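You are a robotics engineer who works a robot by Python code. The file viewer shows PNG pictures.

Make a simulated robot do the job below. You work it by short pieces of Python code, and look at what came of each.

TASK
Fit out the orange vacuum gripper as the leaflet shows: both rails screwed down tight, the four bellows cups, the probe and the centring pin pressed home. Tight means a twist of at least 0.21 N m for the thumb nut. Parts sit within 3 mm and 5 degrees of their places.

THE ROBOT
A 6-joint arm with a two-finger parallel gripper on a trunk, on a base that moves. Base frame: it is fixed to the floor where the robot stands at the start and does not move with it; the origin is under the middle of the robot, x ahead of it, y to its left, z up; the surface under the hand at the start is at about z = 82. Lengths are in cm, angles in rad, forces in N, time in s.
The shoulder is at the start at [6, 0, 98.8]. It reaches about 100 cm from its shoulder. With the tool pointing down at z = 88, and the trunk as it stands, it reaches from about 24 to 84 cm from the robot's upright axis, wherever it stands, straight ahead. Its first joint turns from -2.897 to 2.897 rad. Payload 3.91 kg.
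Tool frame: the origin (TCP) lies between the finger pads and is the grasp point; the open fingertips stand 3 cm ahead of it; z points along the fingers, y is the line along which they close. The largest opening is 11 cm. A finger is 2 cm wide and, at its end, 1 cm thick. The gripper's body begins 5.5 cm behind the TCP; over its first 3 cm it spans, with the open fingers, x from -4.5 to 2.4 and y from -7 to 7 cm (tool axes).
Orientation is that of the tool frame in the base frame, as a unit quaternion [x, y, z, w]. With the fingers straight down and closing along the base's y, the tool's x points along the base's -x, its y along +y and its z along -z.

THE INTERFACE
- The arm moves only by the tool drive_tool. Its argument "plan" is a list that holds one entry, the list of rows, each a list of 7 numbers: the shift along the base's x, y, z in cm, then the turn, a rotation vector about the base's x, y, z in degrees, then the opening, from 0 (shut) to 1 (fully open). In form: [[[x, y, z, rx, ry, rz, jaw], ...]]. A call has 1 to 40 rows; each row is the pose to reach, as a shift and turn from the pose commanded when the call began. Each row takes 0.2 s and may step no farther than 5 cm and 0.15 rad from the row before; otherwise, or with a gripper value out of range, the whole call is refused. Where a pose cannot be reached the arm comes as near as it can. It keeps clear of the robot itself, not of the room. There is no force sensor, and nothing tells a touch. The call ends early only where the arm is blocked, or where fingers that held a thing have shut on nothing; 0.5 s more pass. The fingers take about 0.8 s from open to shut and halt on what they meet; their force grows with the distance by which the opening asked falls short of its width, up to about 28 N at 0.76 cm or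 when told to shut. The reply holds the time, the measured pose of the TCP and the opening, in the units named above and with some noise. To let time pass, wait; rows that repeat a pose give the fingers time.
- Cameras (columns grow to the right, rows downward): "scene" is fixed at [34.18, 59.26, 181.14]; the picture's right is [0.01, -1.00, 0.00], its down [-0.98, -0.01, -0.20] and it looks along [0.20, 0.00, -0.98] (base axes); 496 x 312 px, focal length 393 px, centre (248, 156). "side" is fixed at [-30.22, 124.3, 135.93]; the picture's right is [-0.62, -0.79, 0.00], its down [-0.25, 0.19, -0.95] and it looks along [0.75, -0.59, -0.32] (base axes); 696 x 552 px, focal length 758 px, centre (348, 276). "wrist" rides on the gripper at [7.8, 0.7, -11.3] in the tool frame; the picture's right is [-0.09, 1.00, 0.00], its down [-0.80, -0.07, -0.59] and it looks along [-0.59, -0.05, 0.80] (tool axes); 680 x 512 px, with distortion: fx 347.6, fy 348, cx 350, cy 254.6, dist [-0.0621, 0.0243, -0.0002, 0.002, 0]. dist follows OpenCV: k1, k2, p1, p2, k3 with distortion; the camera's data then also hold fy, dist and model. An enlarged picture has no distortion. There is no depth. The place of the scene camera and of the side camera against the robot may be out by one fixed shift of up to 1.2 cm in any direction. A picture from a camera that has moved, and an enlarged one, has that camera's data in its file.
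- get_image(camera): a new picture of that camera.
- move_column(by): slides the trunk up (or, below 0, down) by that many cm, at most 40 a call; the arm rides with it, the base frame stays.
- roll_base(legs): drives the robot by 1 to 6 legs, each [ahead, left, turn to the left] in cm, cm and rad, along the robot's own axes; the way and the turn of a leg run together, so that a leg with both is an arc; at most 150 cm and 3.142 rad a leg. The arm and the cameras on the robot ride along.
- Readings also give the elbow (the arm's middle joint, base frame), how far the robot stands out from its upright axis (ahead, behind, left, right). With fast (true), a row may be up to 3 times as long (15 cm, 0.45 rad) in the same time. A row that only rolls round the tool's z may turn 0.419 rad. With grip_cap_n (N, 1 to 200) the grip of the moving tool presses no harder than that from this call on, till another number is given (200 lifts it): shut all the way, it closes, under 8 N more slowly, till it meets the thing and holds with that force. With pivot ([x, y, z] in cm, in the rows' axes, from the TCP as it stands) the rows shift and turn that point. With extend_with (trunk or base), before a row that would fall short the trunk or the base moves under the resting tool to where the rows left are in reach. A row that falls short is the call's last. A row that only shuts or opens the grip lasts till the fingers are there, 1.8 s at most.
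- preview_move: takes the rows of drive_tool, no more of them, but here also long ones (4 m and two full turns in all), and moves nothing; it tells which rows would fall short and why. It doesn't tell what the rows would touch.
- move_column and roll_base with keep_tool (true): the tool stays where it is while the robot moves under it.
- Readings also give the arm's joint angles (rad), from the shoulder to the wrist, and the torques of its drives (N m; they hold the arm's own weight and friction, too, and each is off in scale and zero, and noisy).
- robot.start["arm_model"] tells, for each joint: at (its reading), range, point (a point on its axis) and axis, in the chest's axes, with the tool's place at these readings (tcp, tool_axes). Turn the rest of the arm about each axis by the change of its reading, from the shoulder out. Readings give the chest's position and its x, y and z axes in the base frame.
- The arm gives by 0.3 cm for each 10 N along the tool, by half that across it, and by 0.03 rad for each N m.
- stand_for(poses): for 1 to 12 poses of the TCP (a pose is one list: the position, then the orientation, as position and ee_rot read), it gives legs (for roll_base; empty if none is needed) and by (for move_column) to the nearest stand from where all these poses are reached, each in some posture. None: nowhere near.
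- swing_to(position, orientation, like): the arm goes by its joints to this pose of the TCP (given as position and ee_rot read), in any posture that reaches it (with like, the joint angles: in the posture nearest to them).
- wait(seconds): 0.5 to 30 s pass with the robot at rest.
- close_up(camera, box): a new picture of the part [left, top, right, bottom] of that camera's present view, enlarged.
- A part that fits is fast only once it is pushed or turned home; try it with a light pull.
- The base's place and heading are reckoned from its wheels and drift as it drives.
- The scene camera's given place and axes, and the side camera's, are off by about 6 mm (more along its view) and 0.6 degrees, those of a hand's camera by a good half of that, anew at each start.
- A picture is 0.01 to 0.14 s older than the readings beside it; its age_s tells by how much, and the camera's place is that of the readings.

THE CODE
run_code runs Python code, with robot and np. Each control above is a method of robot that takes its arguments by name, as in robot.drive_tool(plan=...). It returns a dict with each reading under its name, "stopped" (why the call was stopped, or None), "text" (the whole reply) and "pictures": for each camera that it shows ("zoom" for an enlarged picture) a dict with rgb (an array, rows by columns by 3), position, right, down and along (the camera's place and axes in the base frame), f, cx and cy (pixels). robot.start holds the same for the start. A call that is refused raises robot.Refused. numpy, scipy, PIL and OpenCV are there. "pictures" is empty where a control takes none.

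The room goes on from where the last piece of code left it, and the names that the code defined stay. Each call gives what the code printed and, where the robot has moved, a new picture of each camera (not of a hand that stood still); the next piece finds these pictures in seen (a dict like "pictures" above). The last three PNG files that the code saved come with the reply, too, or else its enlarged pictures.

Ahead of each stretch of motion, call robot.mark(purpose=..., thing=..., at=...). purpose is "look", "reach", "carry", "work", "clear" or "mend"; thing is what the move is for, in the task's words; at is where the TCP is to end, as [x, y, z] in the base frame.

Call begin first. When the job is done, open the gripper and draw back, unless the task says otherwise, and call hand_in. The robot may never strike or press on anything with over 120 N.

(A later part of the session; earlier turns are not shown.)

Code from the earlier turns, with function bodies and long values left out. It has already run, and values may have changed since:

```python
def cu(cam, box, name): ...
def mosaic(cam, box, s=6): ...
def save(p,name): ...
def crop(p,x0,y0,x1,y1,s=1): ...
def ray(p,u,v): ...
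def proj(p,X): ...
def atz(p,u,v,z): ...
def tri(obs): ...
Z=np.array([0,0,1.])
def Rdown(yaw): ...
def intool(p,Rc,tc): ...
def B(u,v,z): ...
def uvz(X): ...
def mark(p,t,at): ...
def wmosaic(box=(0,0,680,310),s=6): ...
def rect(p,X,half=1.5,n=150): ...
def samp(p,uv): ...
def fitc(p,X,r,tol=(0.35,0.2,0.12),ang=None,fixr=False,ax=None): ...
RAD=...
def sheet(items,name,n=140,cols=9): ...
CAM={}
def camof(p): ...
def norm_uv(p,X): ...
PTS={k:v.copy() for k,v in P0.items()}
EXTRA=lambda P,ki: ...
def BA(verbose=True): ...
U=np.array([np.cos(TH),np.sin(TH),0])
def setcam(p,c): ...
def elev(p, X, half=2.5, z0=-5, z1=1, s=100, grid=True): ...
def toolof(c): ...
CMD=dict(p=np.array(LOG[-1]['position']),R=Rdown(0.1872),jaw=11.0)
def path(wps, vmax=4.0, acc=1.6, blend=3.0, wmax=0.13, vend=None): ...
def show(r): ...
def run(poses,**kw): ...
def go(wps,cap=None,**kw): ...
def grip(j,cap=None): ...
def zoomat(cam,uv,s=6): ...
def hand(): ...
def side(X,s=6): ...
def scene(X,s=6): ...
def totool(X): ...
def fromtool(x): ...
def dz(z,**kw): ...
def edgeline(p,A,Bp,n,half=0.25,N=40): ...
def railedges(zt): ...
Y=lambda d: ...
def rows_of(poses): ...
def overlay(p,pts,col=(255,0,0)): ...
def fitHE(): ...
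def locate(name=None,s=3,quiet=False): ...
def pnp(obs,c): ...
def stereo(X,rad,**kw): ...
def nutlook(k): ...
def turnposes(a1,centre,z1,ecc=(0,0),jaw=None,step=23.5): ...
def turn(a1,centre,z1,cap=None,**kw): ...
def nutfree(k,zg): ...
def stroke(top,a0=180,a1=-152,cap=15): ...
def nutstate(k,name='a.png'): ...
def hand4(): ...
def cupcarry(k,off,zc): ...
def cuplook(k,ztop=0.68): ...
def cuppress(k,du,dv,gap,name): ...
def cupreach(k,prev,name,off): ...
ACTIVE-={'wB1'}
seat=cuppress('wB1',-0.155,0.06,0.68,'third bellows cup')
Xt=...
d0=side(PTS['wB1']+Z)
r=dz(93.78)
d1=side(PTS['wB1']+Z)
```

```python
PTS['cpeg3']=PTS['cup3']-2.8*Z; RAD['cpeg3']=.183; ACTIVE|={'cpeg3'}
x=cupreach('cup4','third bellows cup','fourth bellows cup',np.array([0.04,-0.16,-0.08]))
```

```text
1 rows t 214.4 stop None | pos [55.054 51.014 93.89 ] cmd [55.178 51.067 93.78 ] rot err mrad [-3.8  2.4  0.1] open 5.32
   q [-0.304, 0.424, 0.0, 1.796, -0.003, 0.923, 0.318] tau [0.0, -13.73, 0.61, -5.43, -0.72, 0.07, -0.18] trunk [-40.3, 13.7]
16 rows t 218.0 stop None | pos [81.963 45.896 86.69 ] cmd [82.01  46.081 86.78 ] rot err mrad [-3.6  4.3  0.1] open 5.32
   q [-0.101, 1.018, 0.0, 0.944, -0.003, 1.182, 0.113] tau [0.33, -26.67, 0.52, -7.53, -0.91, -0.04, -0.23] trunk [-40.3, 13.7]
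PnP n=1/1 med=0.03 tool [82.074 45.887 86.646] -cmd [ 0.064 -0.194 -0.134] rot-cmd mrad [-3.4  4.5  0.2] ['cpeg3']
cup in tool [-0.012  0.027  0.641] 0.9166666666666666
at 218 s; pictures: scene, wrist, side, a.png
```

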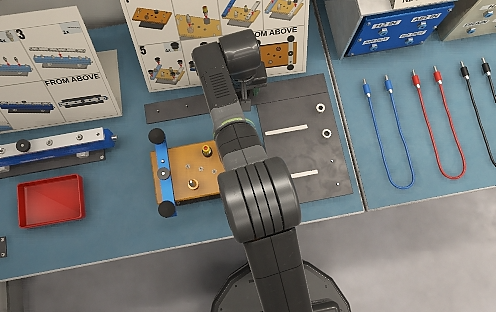

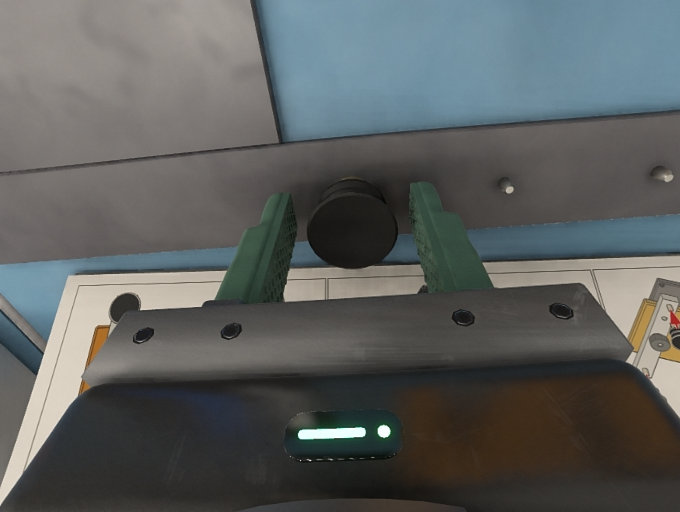

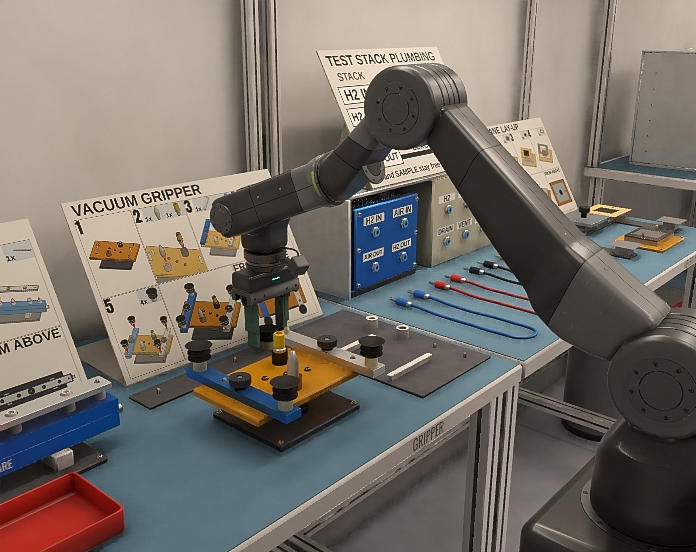

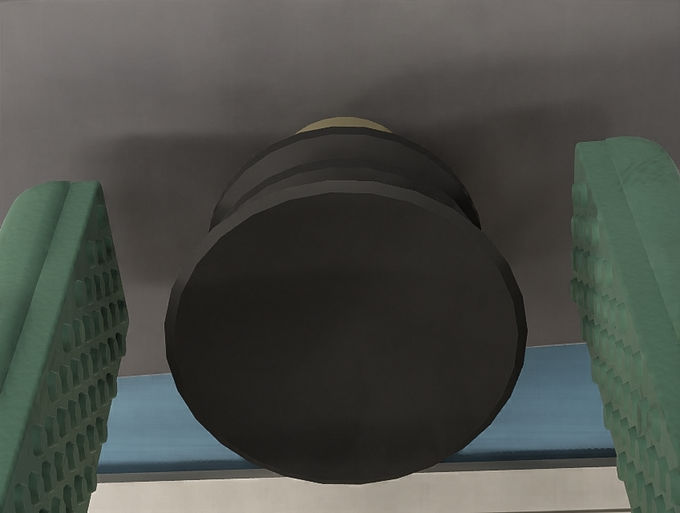

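```python
r=grip(0); assert 3.4<r['opening']<3.9
mark('carry','fourth bellows cup',PTS['wB2']+3.2*Z)
ACTIVE-={'wB2'}
r=cupcarry('wB2',[0.07,-0.13],97.6)
Xt=cuplook('wB2',0.64)
```

```text
1 rows t 219.2 stop None | pos [81.941 45.89  86.72 ] cmd [82.01  46.081 86.78 ] rot err mrad [-3.6  4.3  2. ] open 3.62
   q [-0.101, 1.018, 0.0, 0.942, -0.003, 1.185, 0.113] tau [0.14, -27.2, 0.61, -7.15, -0.98, 0.05, -0.14] trunk [-40.3, 13.7]
11 rows t 222.0 stop None | pos [72.213 50.925 95.12 ] cmd [72.22  51.013 95.25 ] rot err mrad [-3.6  4.3  2. ] open 3.62
   q [-0.208, 0.723, 0.0, 1.25, -0.003, 1.176, 0.222] tau [0.49, -21.85, 0.35, -7.24, -0.95, -0.05, -0.21] trunk [-40.3, 13.7]
PnP n=5/5 med=0.68 tool [72.301 50.949 95.101] -cmd [ 0.081 -0.064 -0.149] rot-cmd mrad [-4.2  7.4 -0.8] ['cpeg1', 'cpeg2', 'cpeg3', 'hold1', 'probe']
cup top [72.288 50.947 94.466] [0.009, 0.009] 1.0 0.58 in tool [0.009 0.    0.635] 
 top-barb [-0.002  0.063  4.062] lateral of top -0.044 stem edges [-0.771  0.6    0.901  0.85 ] e [-0.696 -0.719  0.   ]
at 222 s; pictures: scene, wrist, side, a.png, b.png
```

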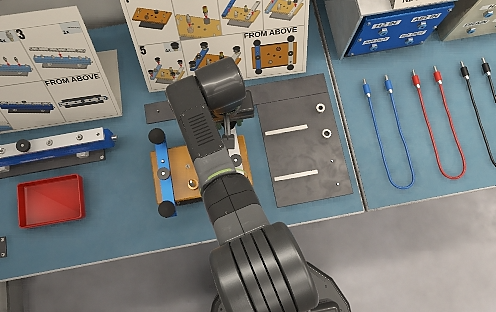

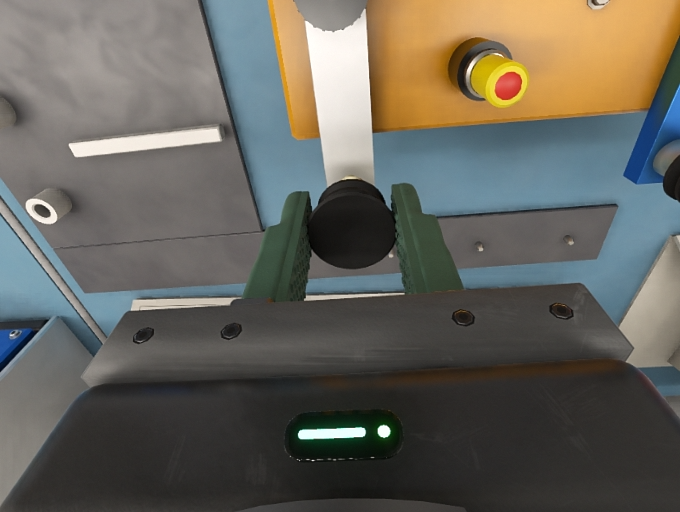

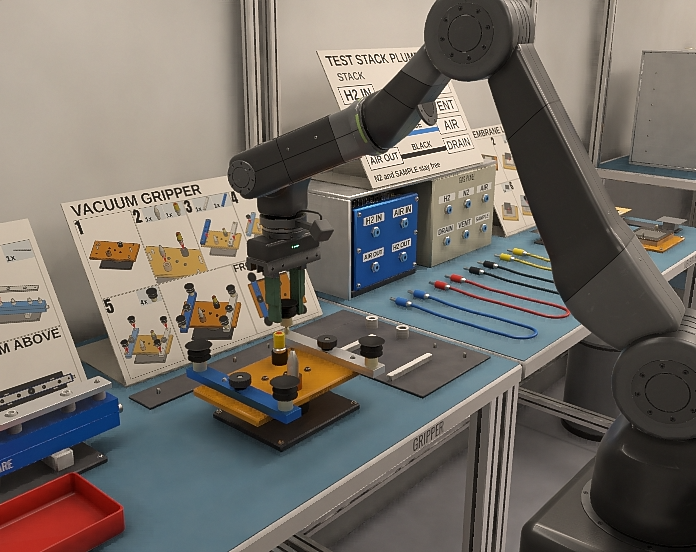

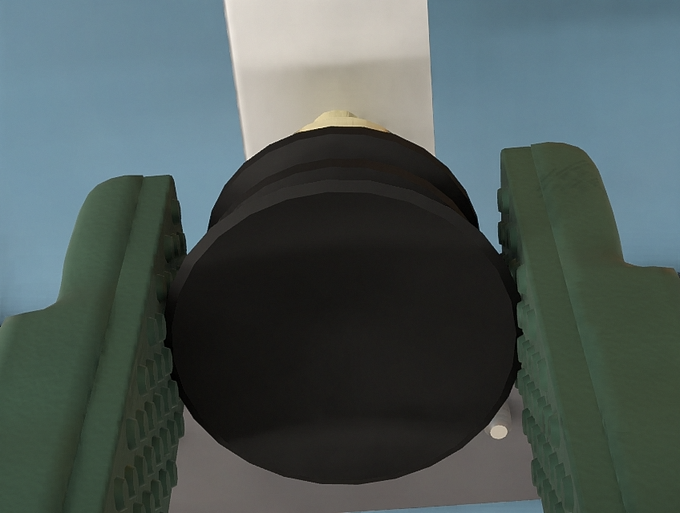

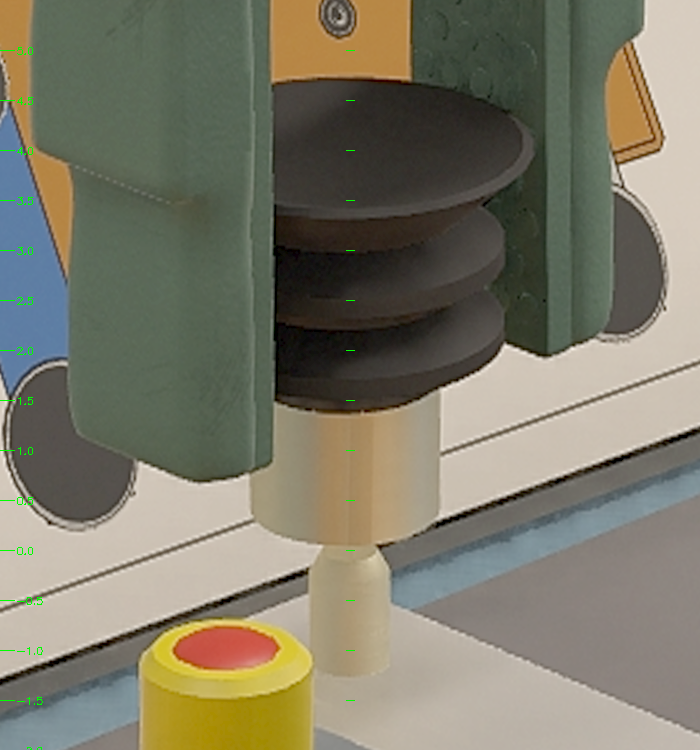

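```python
seat=cuppress('wB2',-0.01,-0.055,0.45,'fourth bellows cup')
Xt=cuplook('wB2',0.635); d0=side(PTS['wB2']+Z)
if abs(Xt[2]-PTS['wB2'][2]-2.51)<0.06:
    r=dz(seat+0.2); Xt=cuplook('wB2',0.635); d1=side(PTS['wB2']+Z)
    save(np.hstack([elev(d0,PTS['wB2'],2.5,-2,4),elev(d1,PTS['wB2'],2.5,-2,4)]),'b.png')
```

```text
3 rows t 223.6 stop None | pos [72.066 50.788 94.4  ] cmd [72.21  50.958 94.3  ] rot err mrad [-3.8  2.4  2. ] open 3.62
   q [-0.208, 0.73, 0.0, 1.264, -0.003, 1.148, 0.22] tau [0.53, -21.09, 0.37, -5.72, -0.71, 0.48, -0.2] trunk [-40.3, 13.7]
RESISTANCE
PnP n=5/5 med=0.61 tool [72.219 50.865 94.206] -cmd [ 0.009 -0.094 -0.094] rot-cmd mrad [-3.2  4.3 -0.5] ['cpeg1', 'cpeg2', 'cpeg3', 'hold1', 'probe']
cup top [72.275 50.879 93.562] [0.024, 0.024] 1.0 0.6 in tool [-0.059  0.017  0.644] 
 top-barb [-0.015 -0.004  3.158] lateral of top 0.013 stem edges [-0.839  0.7    0.986  0.95 ] e [-0.696 -0.719  0.   ]
at 224 s; pictures: scene, wrist, side, a.png, b.png
```

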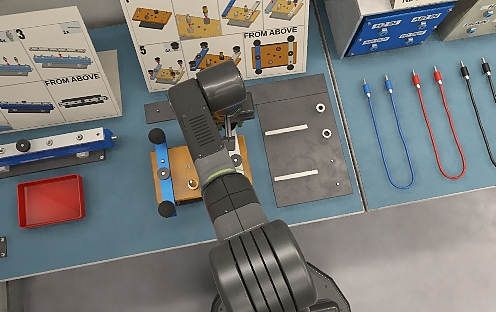

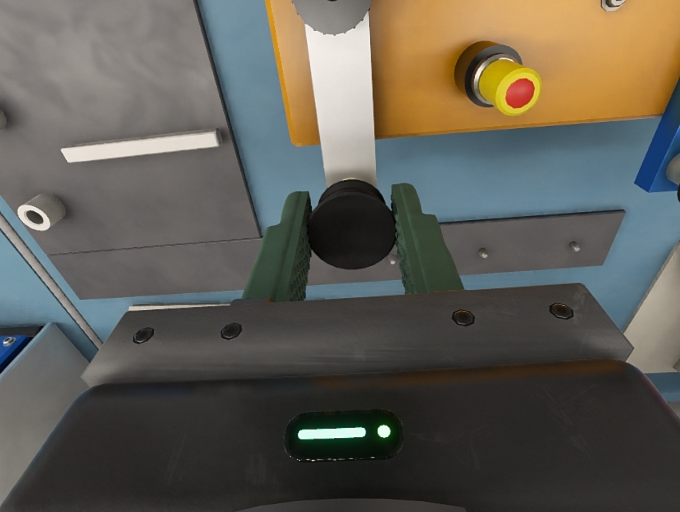

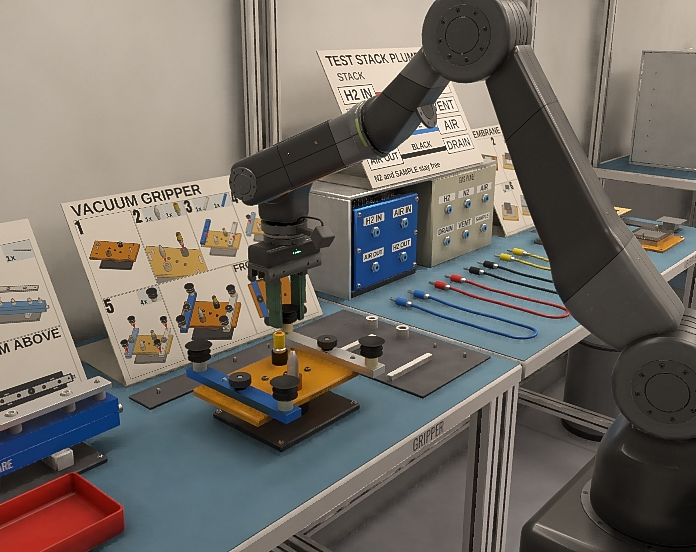

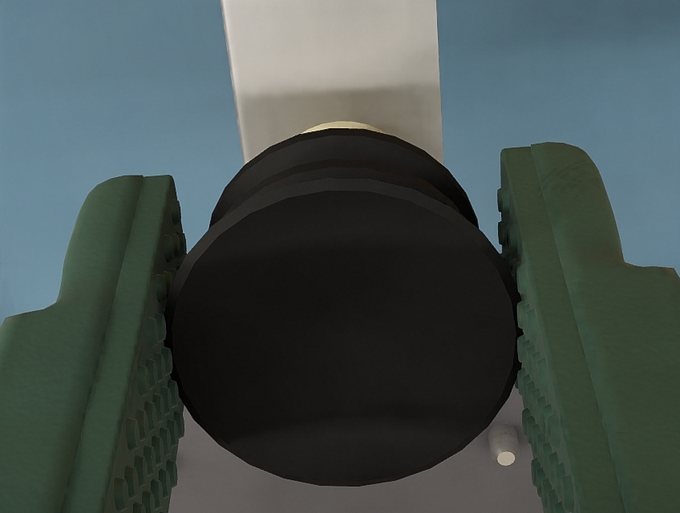

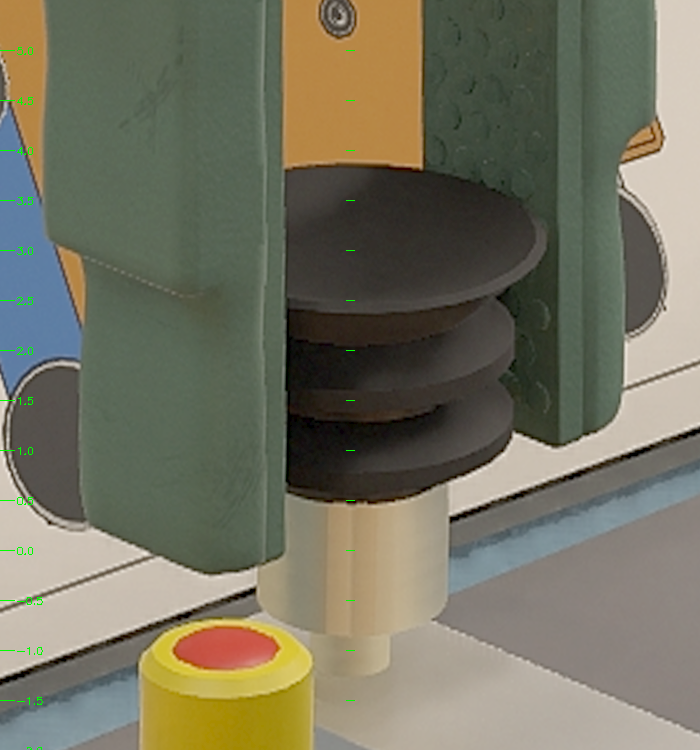

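```python
c=uvz(CMD['p'])
r=go([(B(c[0]+0.06,c[1]+0.01,94.1),None,None),(B(c[0]+0.06,c[1]+0.01,seat-0.63),None,None)],vmax=0.4,blend=0.1)
Xt=cuplook('wB2',0.635); d0=side(PTS['wB2']+Z)
if abs(Xt[2]-PTS['wB2'][2]-2.51)<0.06:
    r=dz(seat+0.18); Xt=cuplook('wB2',0.635); d1=side(PTS['wB2']+Z)
    save(np.hstack([elev(d0,PTS['wB2'],2.5,-2,4),elev(d1,PTS['wB2'],2.5,-2,4)]),'b.png')
```

```text
4 rows t 224.6 stop None | pos [72.117 50.901 93.56 ] cmd [72.27  50.968 93.07 ] rot err mrad [-3.6  4.3  2. ] open 3.62
   q [-0.206, 0.744, 0.0, 1.264, -0.002, 1.138, 0.218] tau [1.7, -12.19, 0.53, -2.25, -0.15, 0.19, -0.25] trunk [-40.3, 13.7]
PnP n=5/5 med=0.46 tool [72.284 50.869 93.564] -cmd [ 0.014 -0.099  0.494] rot-cmd mrad [-2.9  4.7 -0.4] ['cpeg1', 'cpeg2', 'cpeg3', 'hold1', 'probe']
cup top [72.336 50.887 92.913] [0.027, 0.027] 1.0 0.6 in tool [-0.055  0.02   0.65 ] 
 top-barb [0.046 0.003 2.51 ] lateral of top -0.035 stem edges [-0.882  0.6    0.954  0.7  ] e [-0.696 -0.719  0.   ]
3 rows t 225.4 stop None | pos [72.147 50.896 93.56 ] cmd [72.27  50.968 93.88 ] rot err mrad [-3.4  6.3  0.1] open 3.62
   q [-0.208, 0.74, 0.0, 1.265, -0.002, 1.14, 0.22] tau [1.51, -22.69, 0.59, -7.35, -1.22, 0.4, -0.19] trunk [-40.3, 13.7]
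PnP n=5/5 med=0.46 tool [72.32  50.87  93.566] -cmd [ 0.05  -0.099 -0.314] rot-cmd mrad [-3.1  5.8 -0.6] ['cpeg1', 'cpeg2', 'cpeg3', 'hold1', 'probe']
cup top [72.33  50.876 92.922] [0.004, 0.004] 1.0 0.62 in tool [-0.014  0.008  0.644] 
 top-barb [ 0.04  -0.007  2.518] lateral of top -0.023 stem edges [-0.901  0.55   0.949  0.7  ] e [-0.696 -0.719  0.   ]
at 225 s; pictures: scene, wrist, side, a.png, b.png
```

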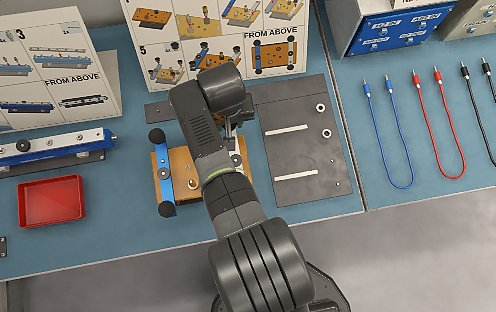

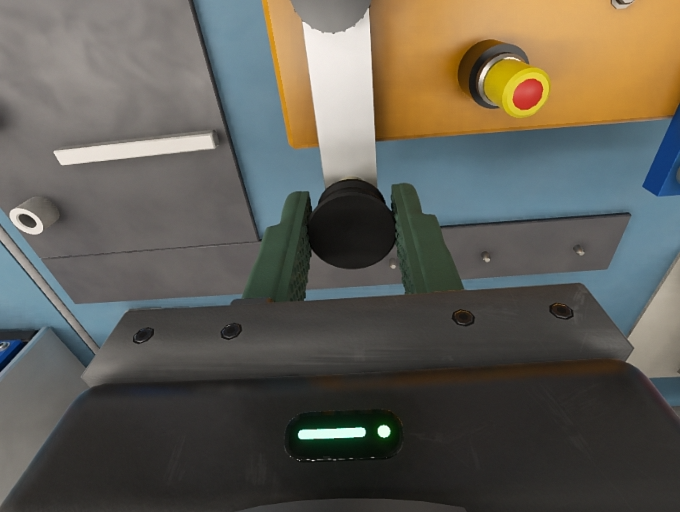

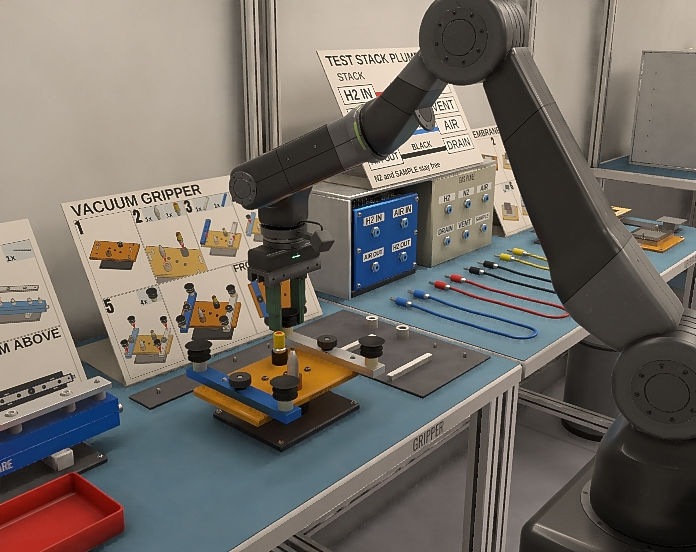

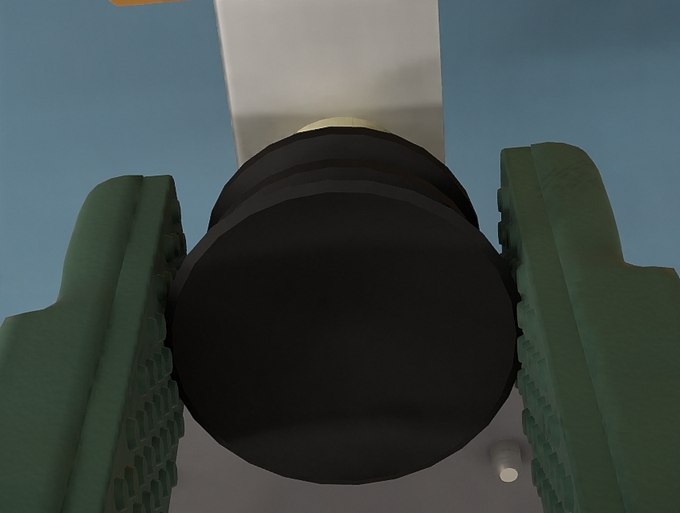

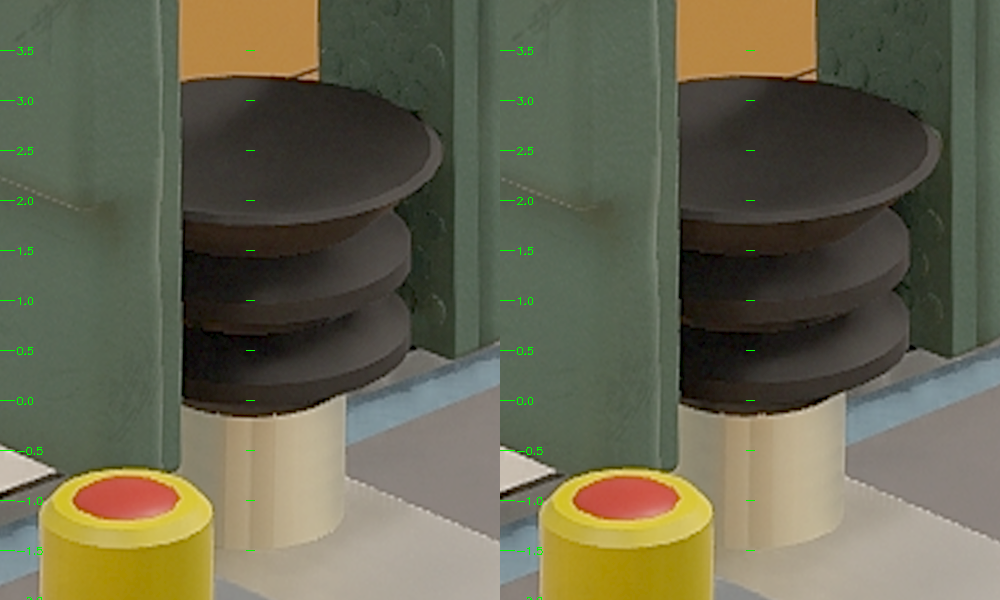

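```python
r=dz(94.02); d1=side(PTS['wB2']+Z)
save(np.hstack([elev(d0,PTS['wB2'],2.5,-2,4),elev(d1,PTS['wB2'],2.5,-2,4)]),'b.png')
```

```text
1 rows t 225.7 stop None | pos [72.147 50.896 93.56 ] cmd [72.27  50.968 94.02 ] rot err mrad [-3.4  6.3  0.1] open 3.62
   q [-0.206, 0.74, 0.0, 1.265, -0.002, 1.14, 0.22] tau [0.96, -25.3, 0.71, -7.86, -1.4, 0.51, -0.15] trunk [-40.3, 13.7]
at 226 s; pictures: scene, wrist, side, b.png
```

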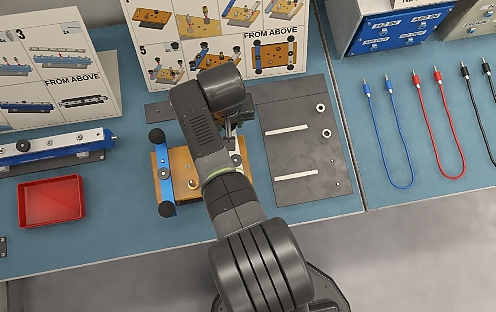

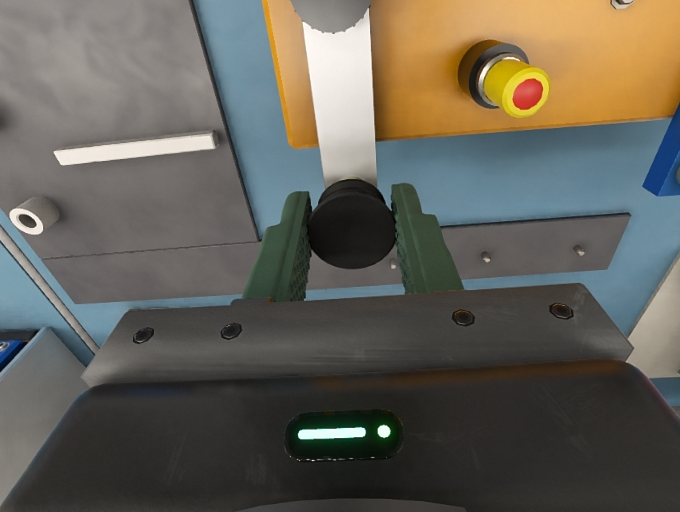

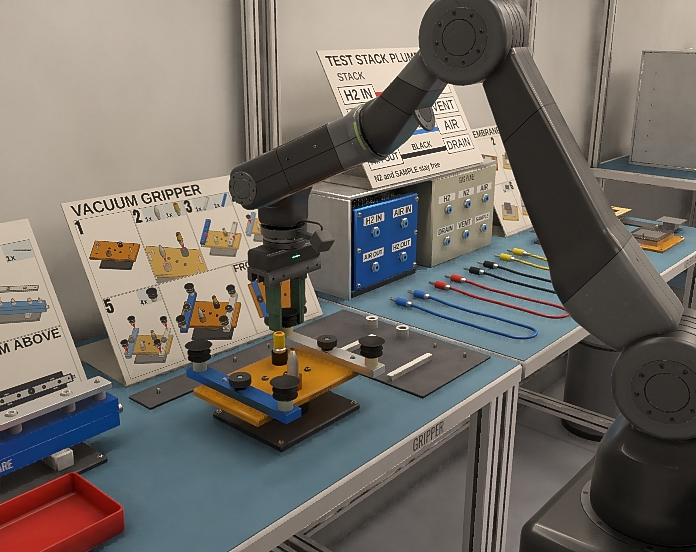

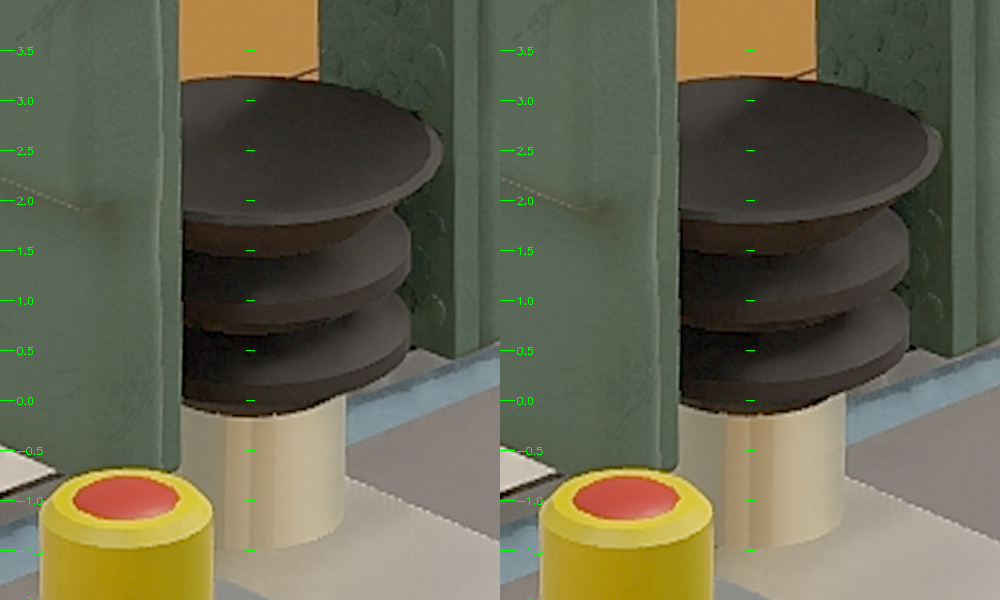

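```python
c=uvz(CMD['p'])
mark('clear','fourth bellows cup',B(58,36,114))
grip(5.3)
r=go([(B(c[0],c[1],102),None,None),(B(58,36,114),None,11.0)],vmax=[2.5,3.5],blend=4)
Sf=setcam(mosaic('scene',[135,95,275,225]),CAM['S']); Df=setcam(mosaic('side',[170,295,400,455],5),CAM['D'])
save(Sf,'a.png'); save(Df,'b.png')
def chk(name,X,rad,**kw):
    Xs,r1,q1=fitc(Sf,X,rad,tol=(0.5,0.3,0.15)); Xd,r2,q2=fitc(Df,X,rad,tol=(0.5,0.3,0.15)); Y_,e=tri([(Sf,*proj(Sf,Xs)),(Df,*proj(Df,Xd))]); print(name,'off (cm)',uvz(Y_-X),e,round(q1,2),round(q2,2))
chk('pin',PTS['bushB']+3.7*Z,.2); chk('probe',PTS['bushK']+2.8*Z,.49)
for k in ('studL','studR'):
    chk('nut '+k,PTS[k]+0.1*Z,1.45)
    for du in (-8.5,8.5): chk('cup '+k,PTS[k]+du*U+2.1*Z,1.86)
```

```text
1 rows t 226.6 stop None | pos [72.094 50.885 93.81 ] cmd [72.27  50.968 94.02 ] rot err mrad [-3.4  6.3  0.1] open 5.28
   q [-0.208, 0.737, 0.0, 1.264, -0.002, 1.147, 0.22] tau [-0.16, -21.17, 0.47, -6.61, -0.93, -0.01, -0.16] trunk [-40.3, 13.7]
12 rows t 230.1 stop None | pos [ 57.84   35.875 113.96 ] cmd [ 58.  36. 114.] rot err mrad [-0.2 -2.   0.1] open 10.82
   q [0.079, 0.265, 0.0, 1.365, 0.0, 1.508, -0.066] tau [-0.03, -12.15, 0.57, -8.57, -1.05, -0.01, -0.15] trunk [-40.3, 13.7]
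pin off (cm) [0.047 0.002 0.004] [0.0, 0.0] 1.0 0.82
probe off (cm) [ 0.047 -0.005  0.011] [0.001, 0.001] 1.0 0.81
nut studL off (cm) [-0.001 -0.001 -0.01 ] [0.001, 0.001] 0.71 0.86
cup studL off (cm) [ 0.008 -0.019  0.012] [0.001, 0.001] 0.81 0.97
cup studL off (cm) [ 0.008 -0.053  0.012] [0.002, 0.002] 0.92 0.83
nut studR off (cm) [ 0.002 -0.001 -0.005] [0.001, 0.001] 0.77 0.88
cup studR off (cm) [ 0.043 -0.008  0.014] [0.001, 0.001] 0.94 0.92
cup studR off (cm) [ 0.052 -0.009  0.132] [0.001, 0.001] 0.93 0.73
at 230 s; pictures: scene, wrist, side, a.png, b.png
```

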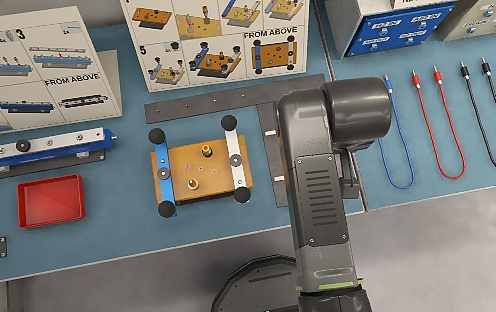

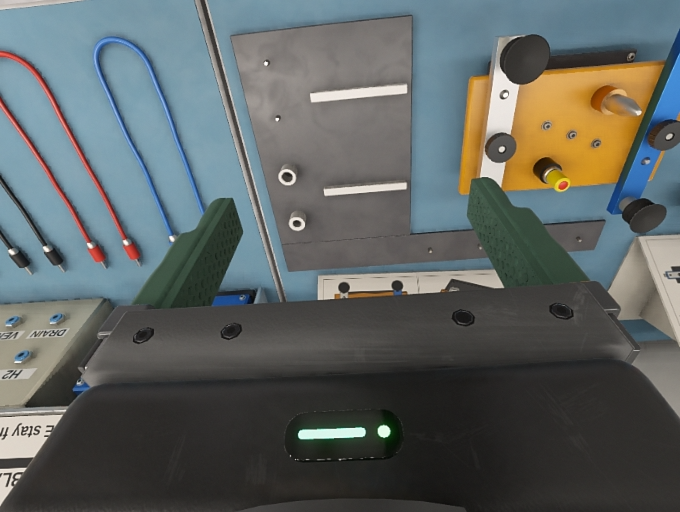

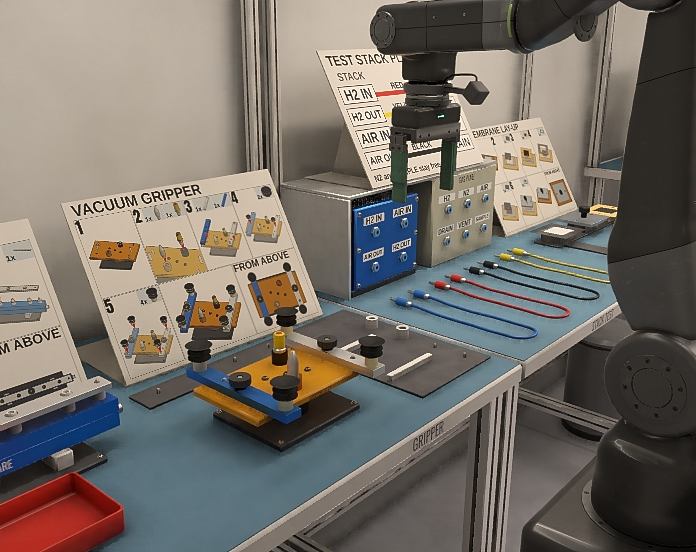

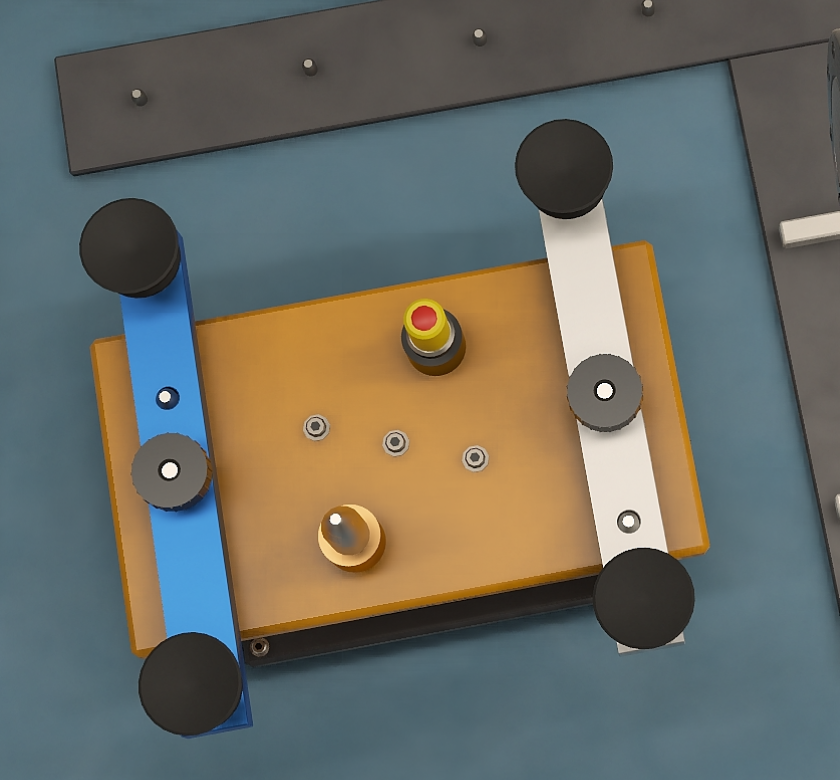

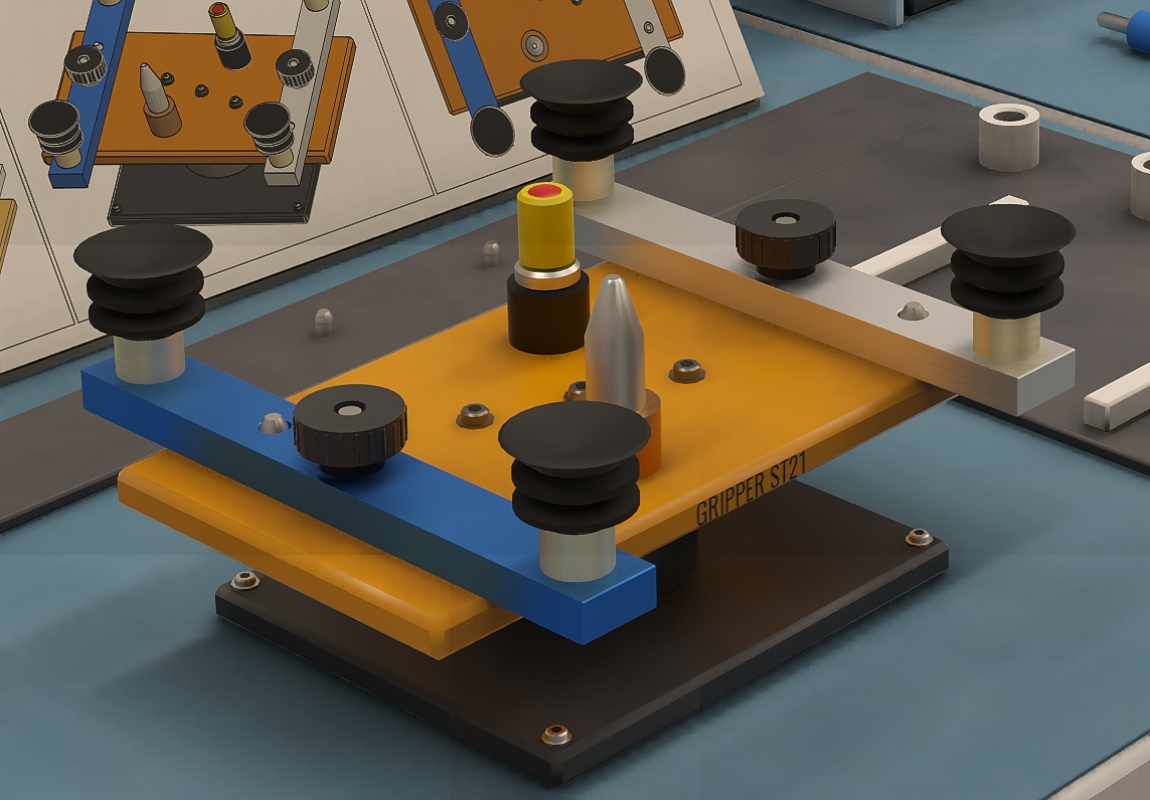

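```python
d2=side(PTS['wB2']+Z)
save(np.hstack([elev(d0,PTS['wB2'],2.2,-2,4),elev(d1,PTS['wB2'],2.2,-2,4),elev(d2,PTS['wB2'],2.2,-2,4)]),'a.png')
save(np.hstack([elev(side(PTS[k]+Z),PTS[k],2.0,-2.5,4,s=85) for k in ['bB2','bB1','wB1','wB2']]),'b.png')
```

```text
at 230 s; pictures: a.png, b.png
```

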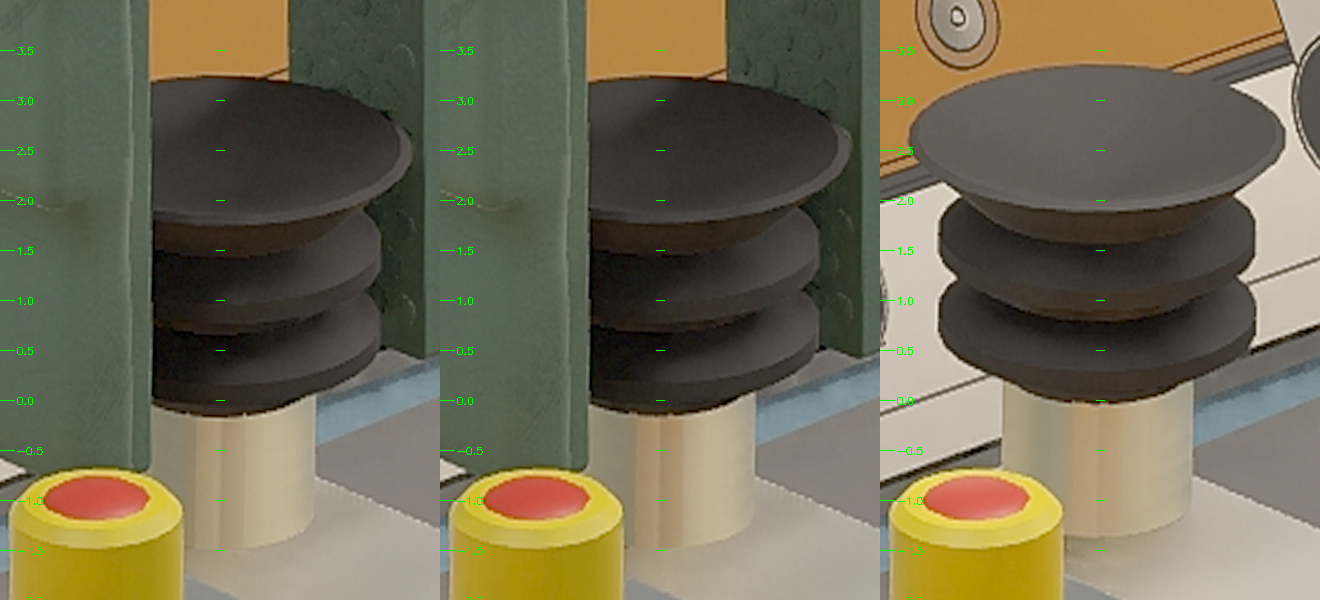

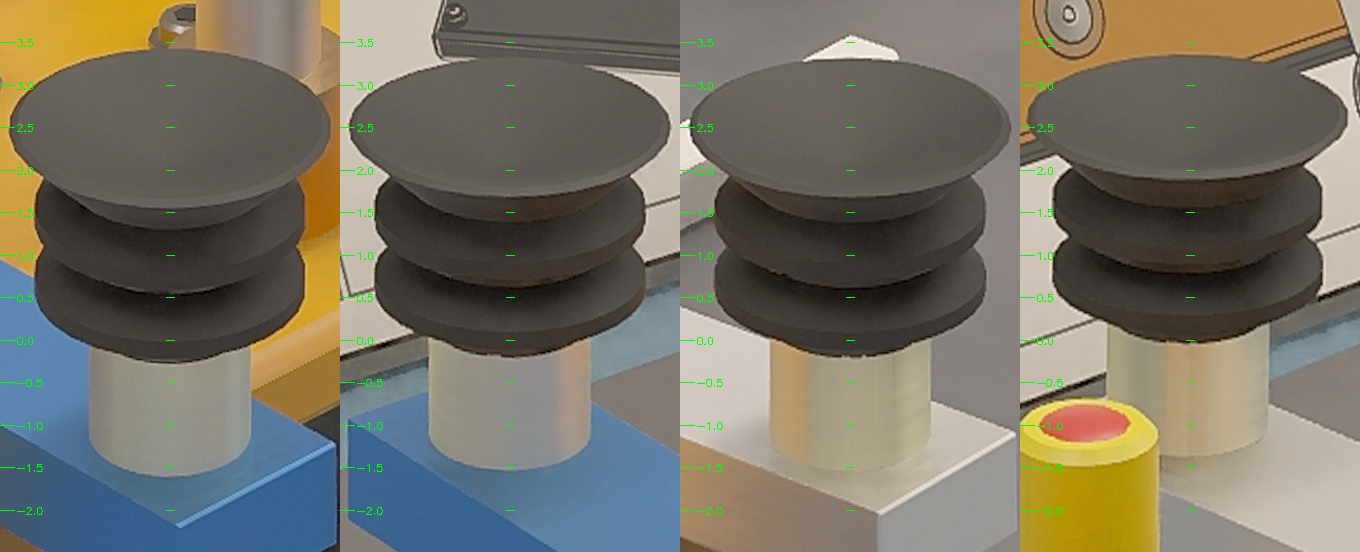

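```python
b=uvz(PTS['wB2']); g=np.array([b[0]+0.02,b[1]+0.02,93.7])-[0.05,-0.1,-0.1]
mark('mend','fourth bellows cup',B(*g))
r=go([(B(g[0],g[1],102),None,5.3),(B(*g),None,None)],vmax=[3.5,2],blend=4)
Xt=cuplook('wB2',0.67)
```

```text
13 rows t 233.6 stop None | pos [72.326 50.874 93.73 ] cmd [72.26  51.003 93.8  ] rot err mrad [-2.2 -1.8 -1.9] open 5.23
   q [-0.208, 0.738, 0.0, 1.267, -0.003, 1.133, 0.222] tau [0.37, -20.99, 0.83, -7.4, -0.87, 0.1, -0.2] trunk [-40.3, 13.7]
PnP n=5/5 med=0.43 tool [72.358 50.893 93.642] -cmd [ 0.098 -0.11  -0.158] rot-cmd mrad [-2.1 -0.5 -2.3] ['cpeg1', 'cpeg2', 'cpeg3', 'hold1', 'probe']
cup top [72.373 50.9   93.03 ] [0.013, 0.013] 0.98 0.73 in tool [-0.015  0.009  0.612] 
 top-barb [0.082 0.017 2.626] lateral of top -0.07 stem edges [-0.985  0.8    0.928  0.85 ] e [-0.696 -0.719  0.   ]
at 234 s; pictures: scene, wrist, side, a.png, b.png
```

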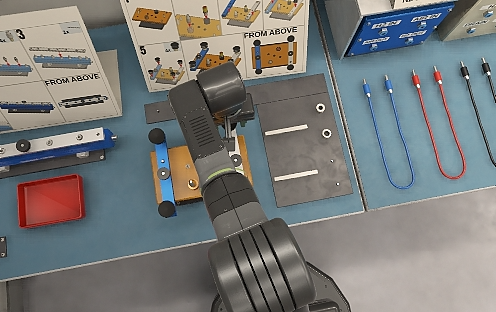

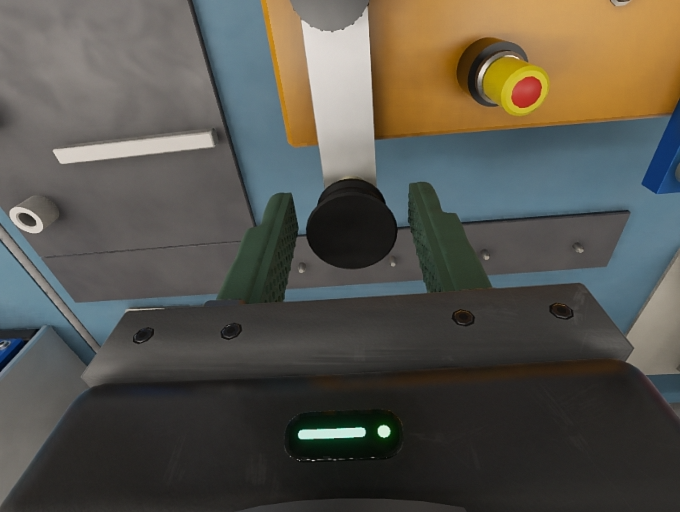

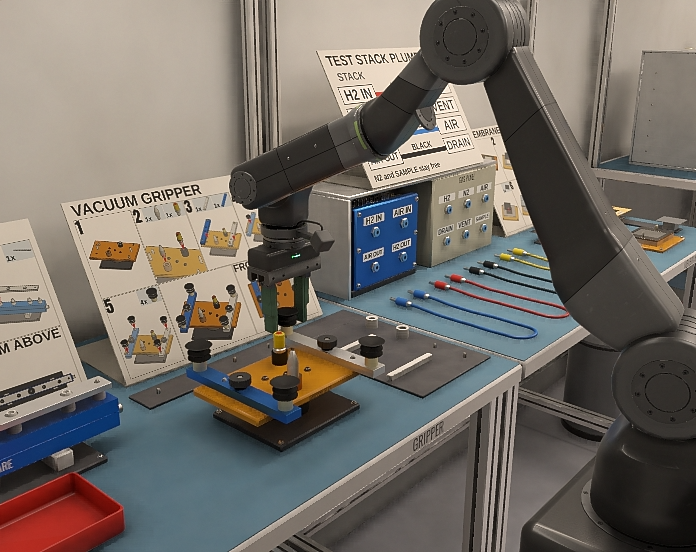

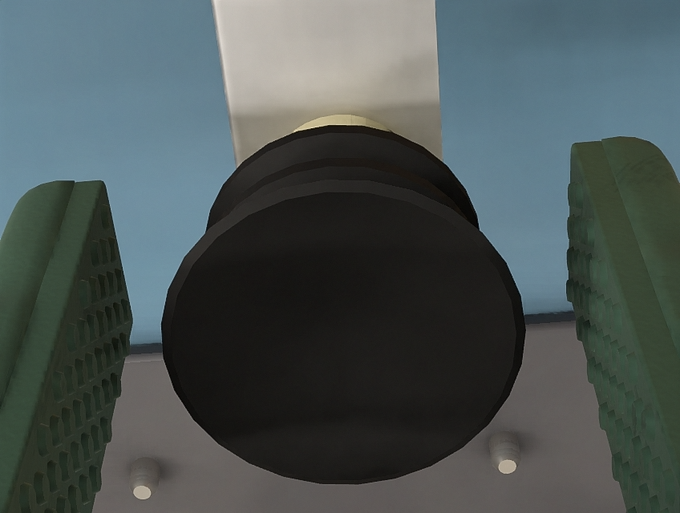

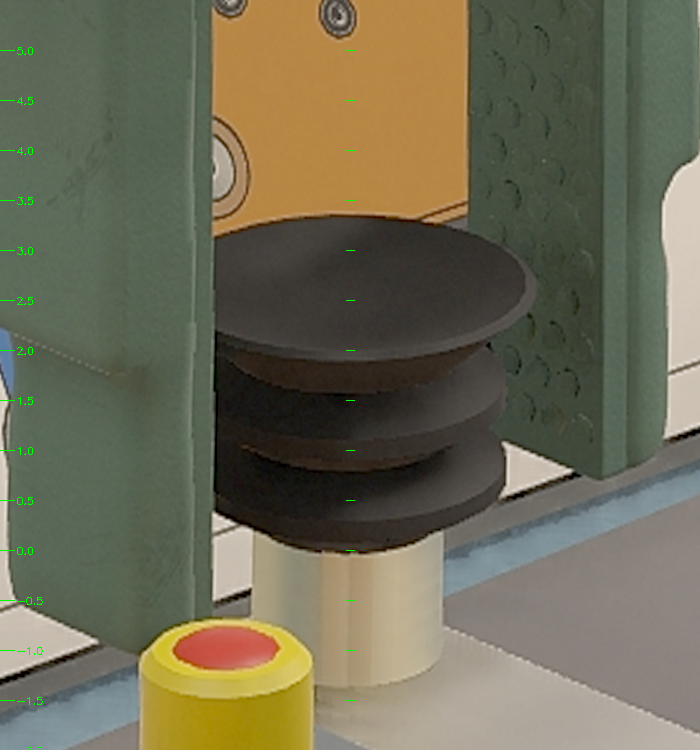

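```python
r=grip(0)
r=dz(95.6,vmax=0.6)
Xt=cuplook('wB2',0.62)
```

```text
1 rows t 234.8 stop None | pos [72.29 50.9  93.7 ] cmd [72.26  51.003 93.8  ] rot err mrad [-6.   0.5 -3.9] open 3.61
   q [-0.209, 0.738, 0.0, 1.265, -0.005, 1.14, 0.223] tau [-0.41, -22.01, 0.53, -7.04, -0.79, -0.01, -0.14] trunk [-40.3, 13.7]
4 rows t 236.1 stop None | pos [72.205 50.936 95.52 ] cmd [72.26  51.003 95.6  ] rot err mrad [-4.   0.4 -1.9] open 3.61
   q [-0.208, 0.717, 0.0, 1.246, -0.003, 1.18, 0.222] tau [0.07, -21.53, 0.46, -7.25, -0.98, 0.13, -0.15] trunk [-40.3, 13.7]
PnP n=5/5 med=0.76 tool [72.357 50.91  95.492] -cmd [ 0.097 -0.093 -0.108] rot-cmd mrad [-3.5  2.9 -2.5] ['cpeg1', 'cpeg2', 'cpeg3', 'hold1', 'probe']
cup top [72.351 50.906 94.831] [0.015, 0.015] 1.0 0.62 in tool [ 0.004 -0.002  0.661] 
 top-barb [0.061 0.022 4.427] lateral of top -0.059 stem edges [-0.784  0.6    0.901  0.9  ] e [-0.696 -0.719  0.   ]
at 236 s; pictures: scene, wrist, side, a.png, b.png
```

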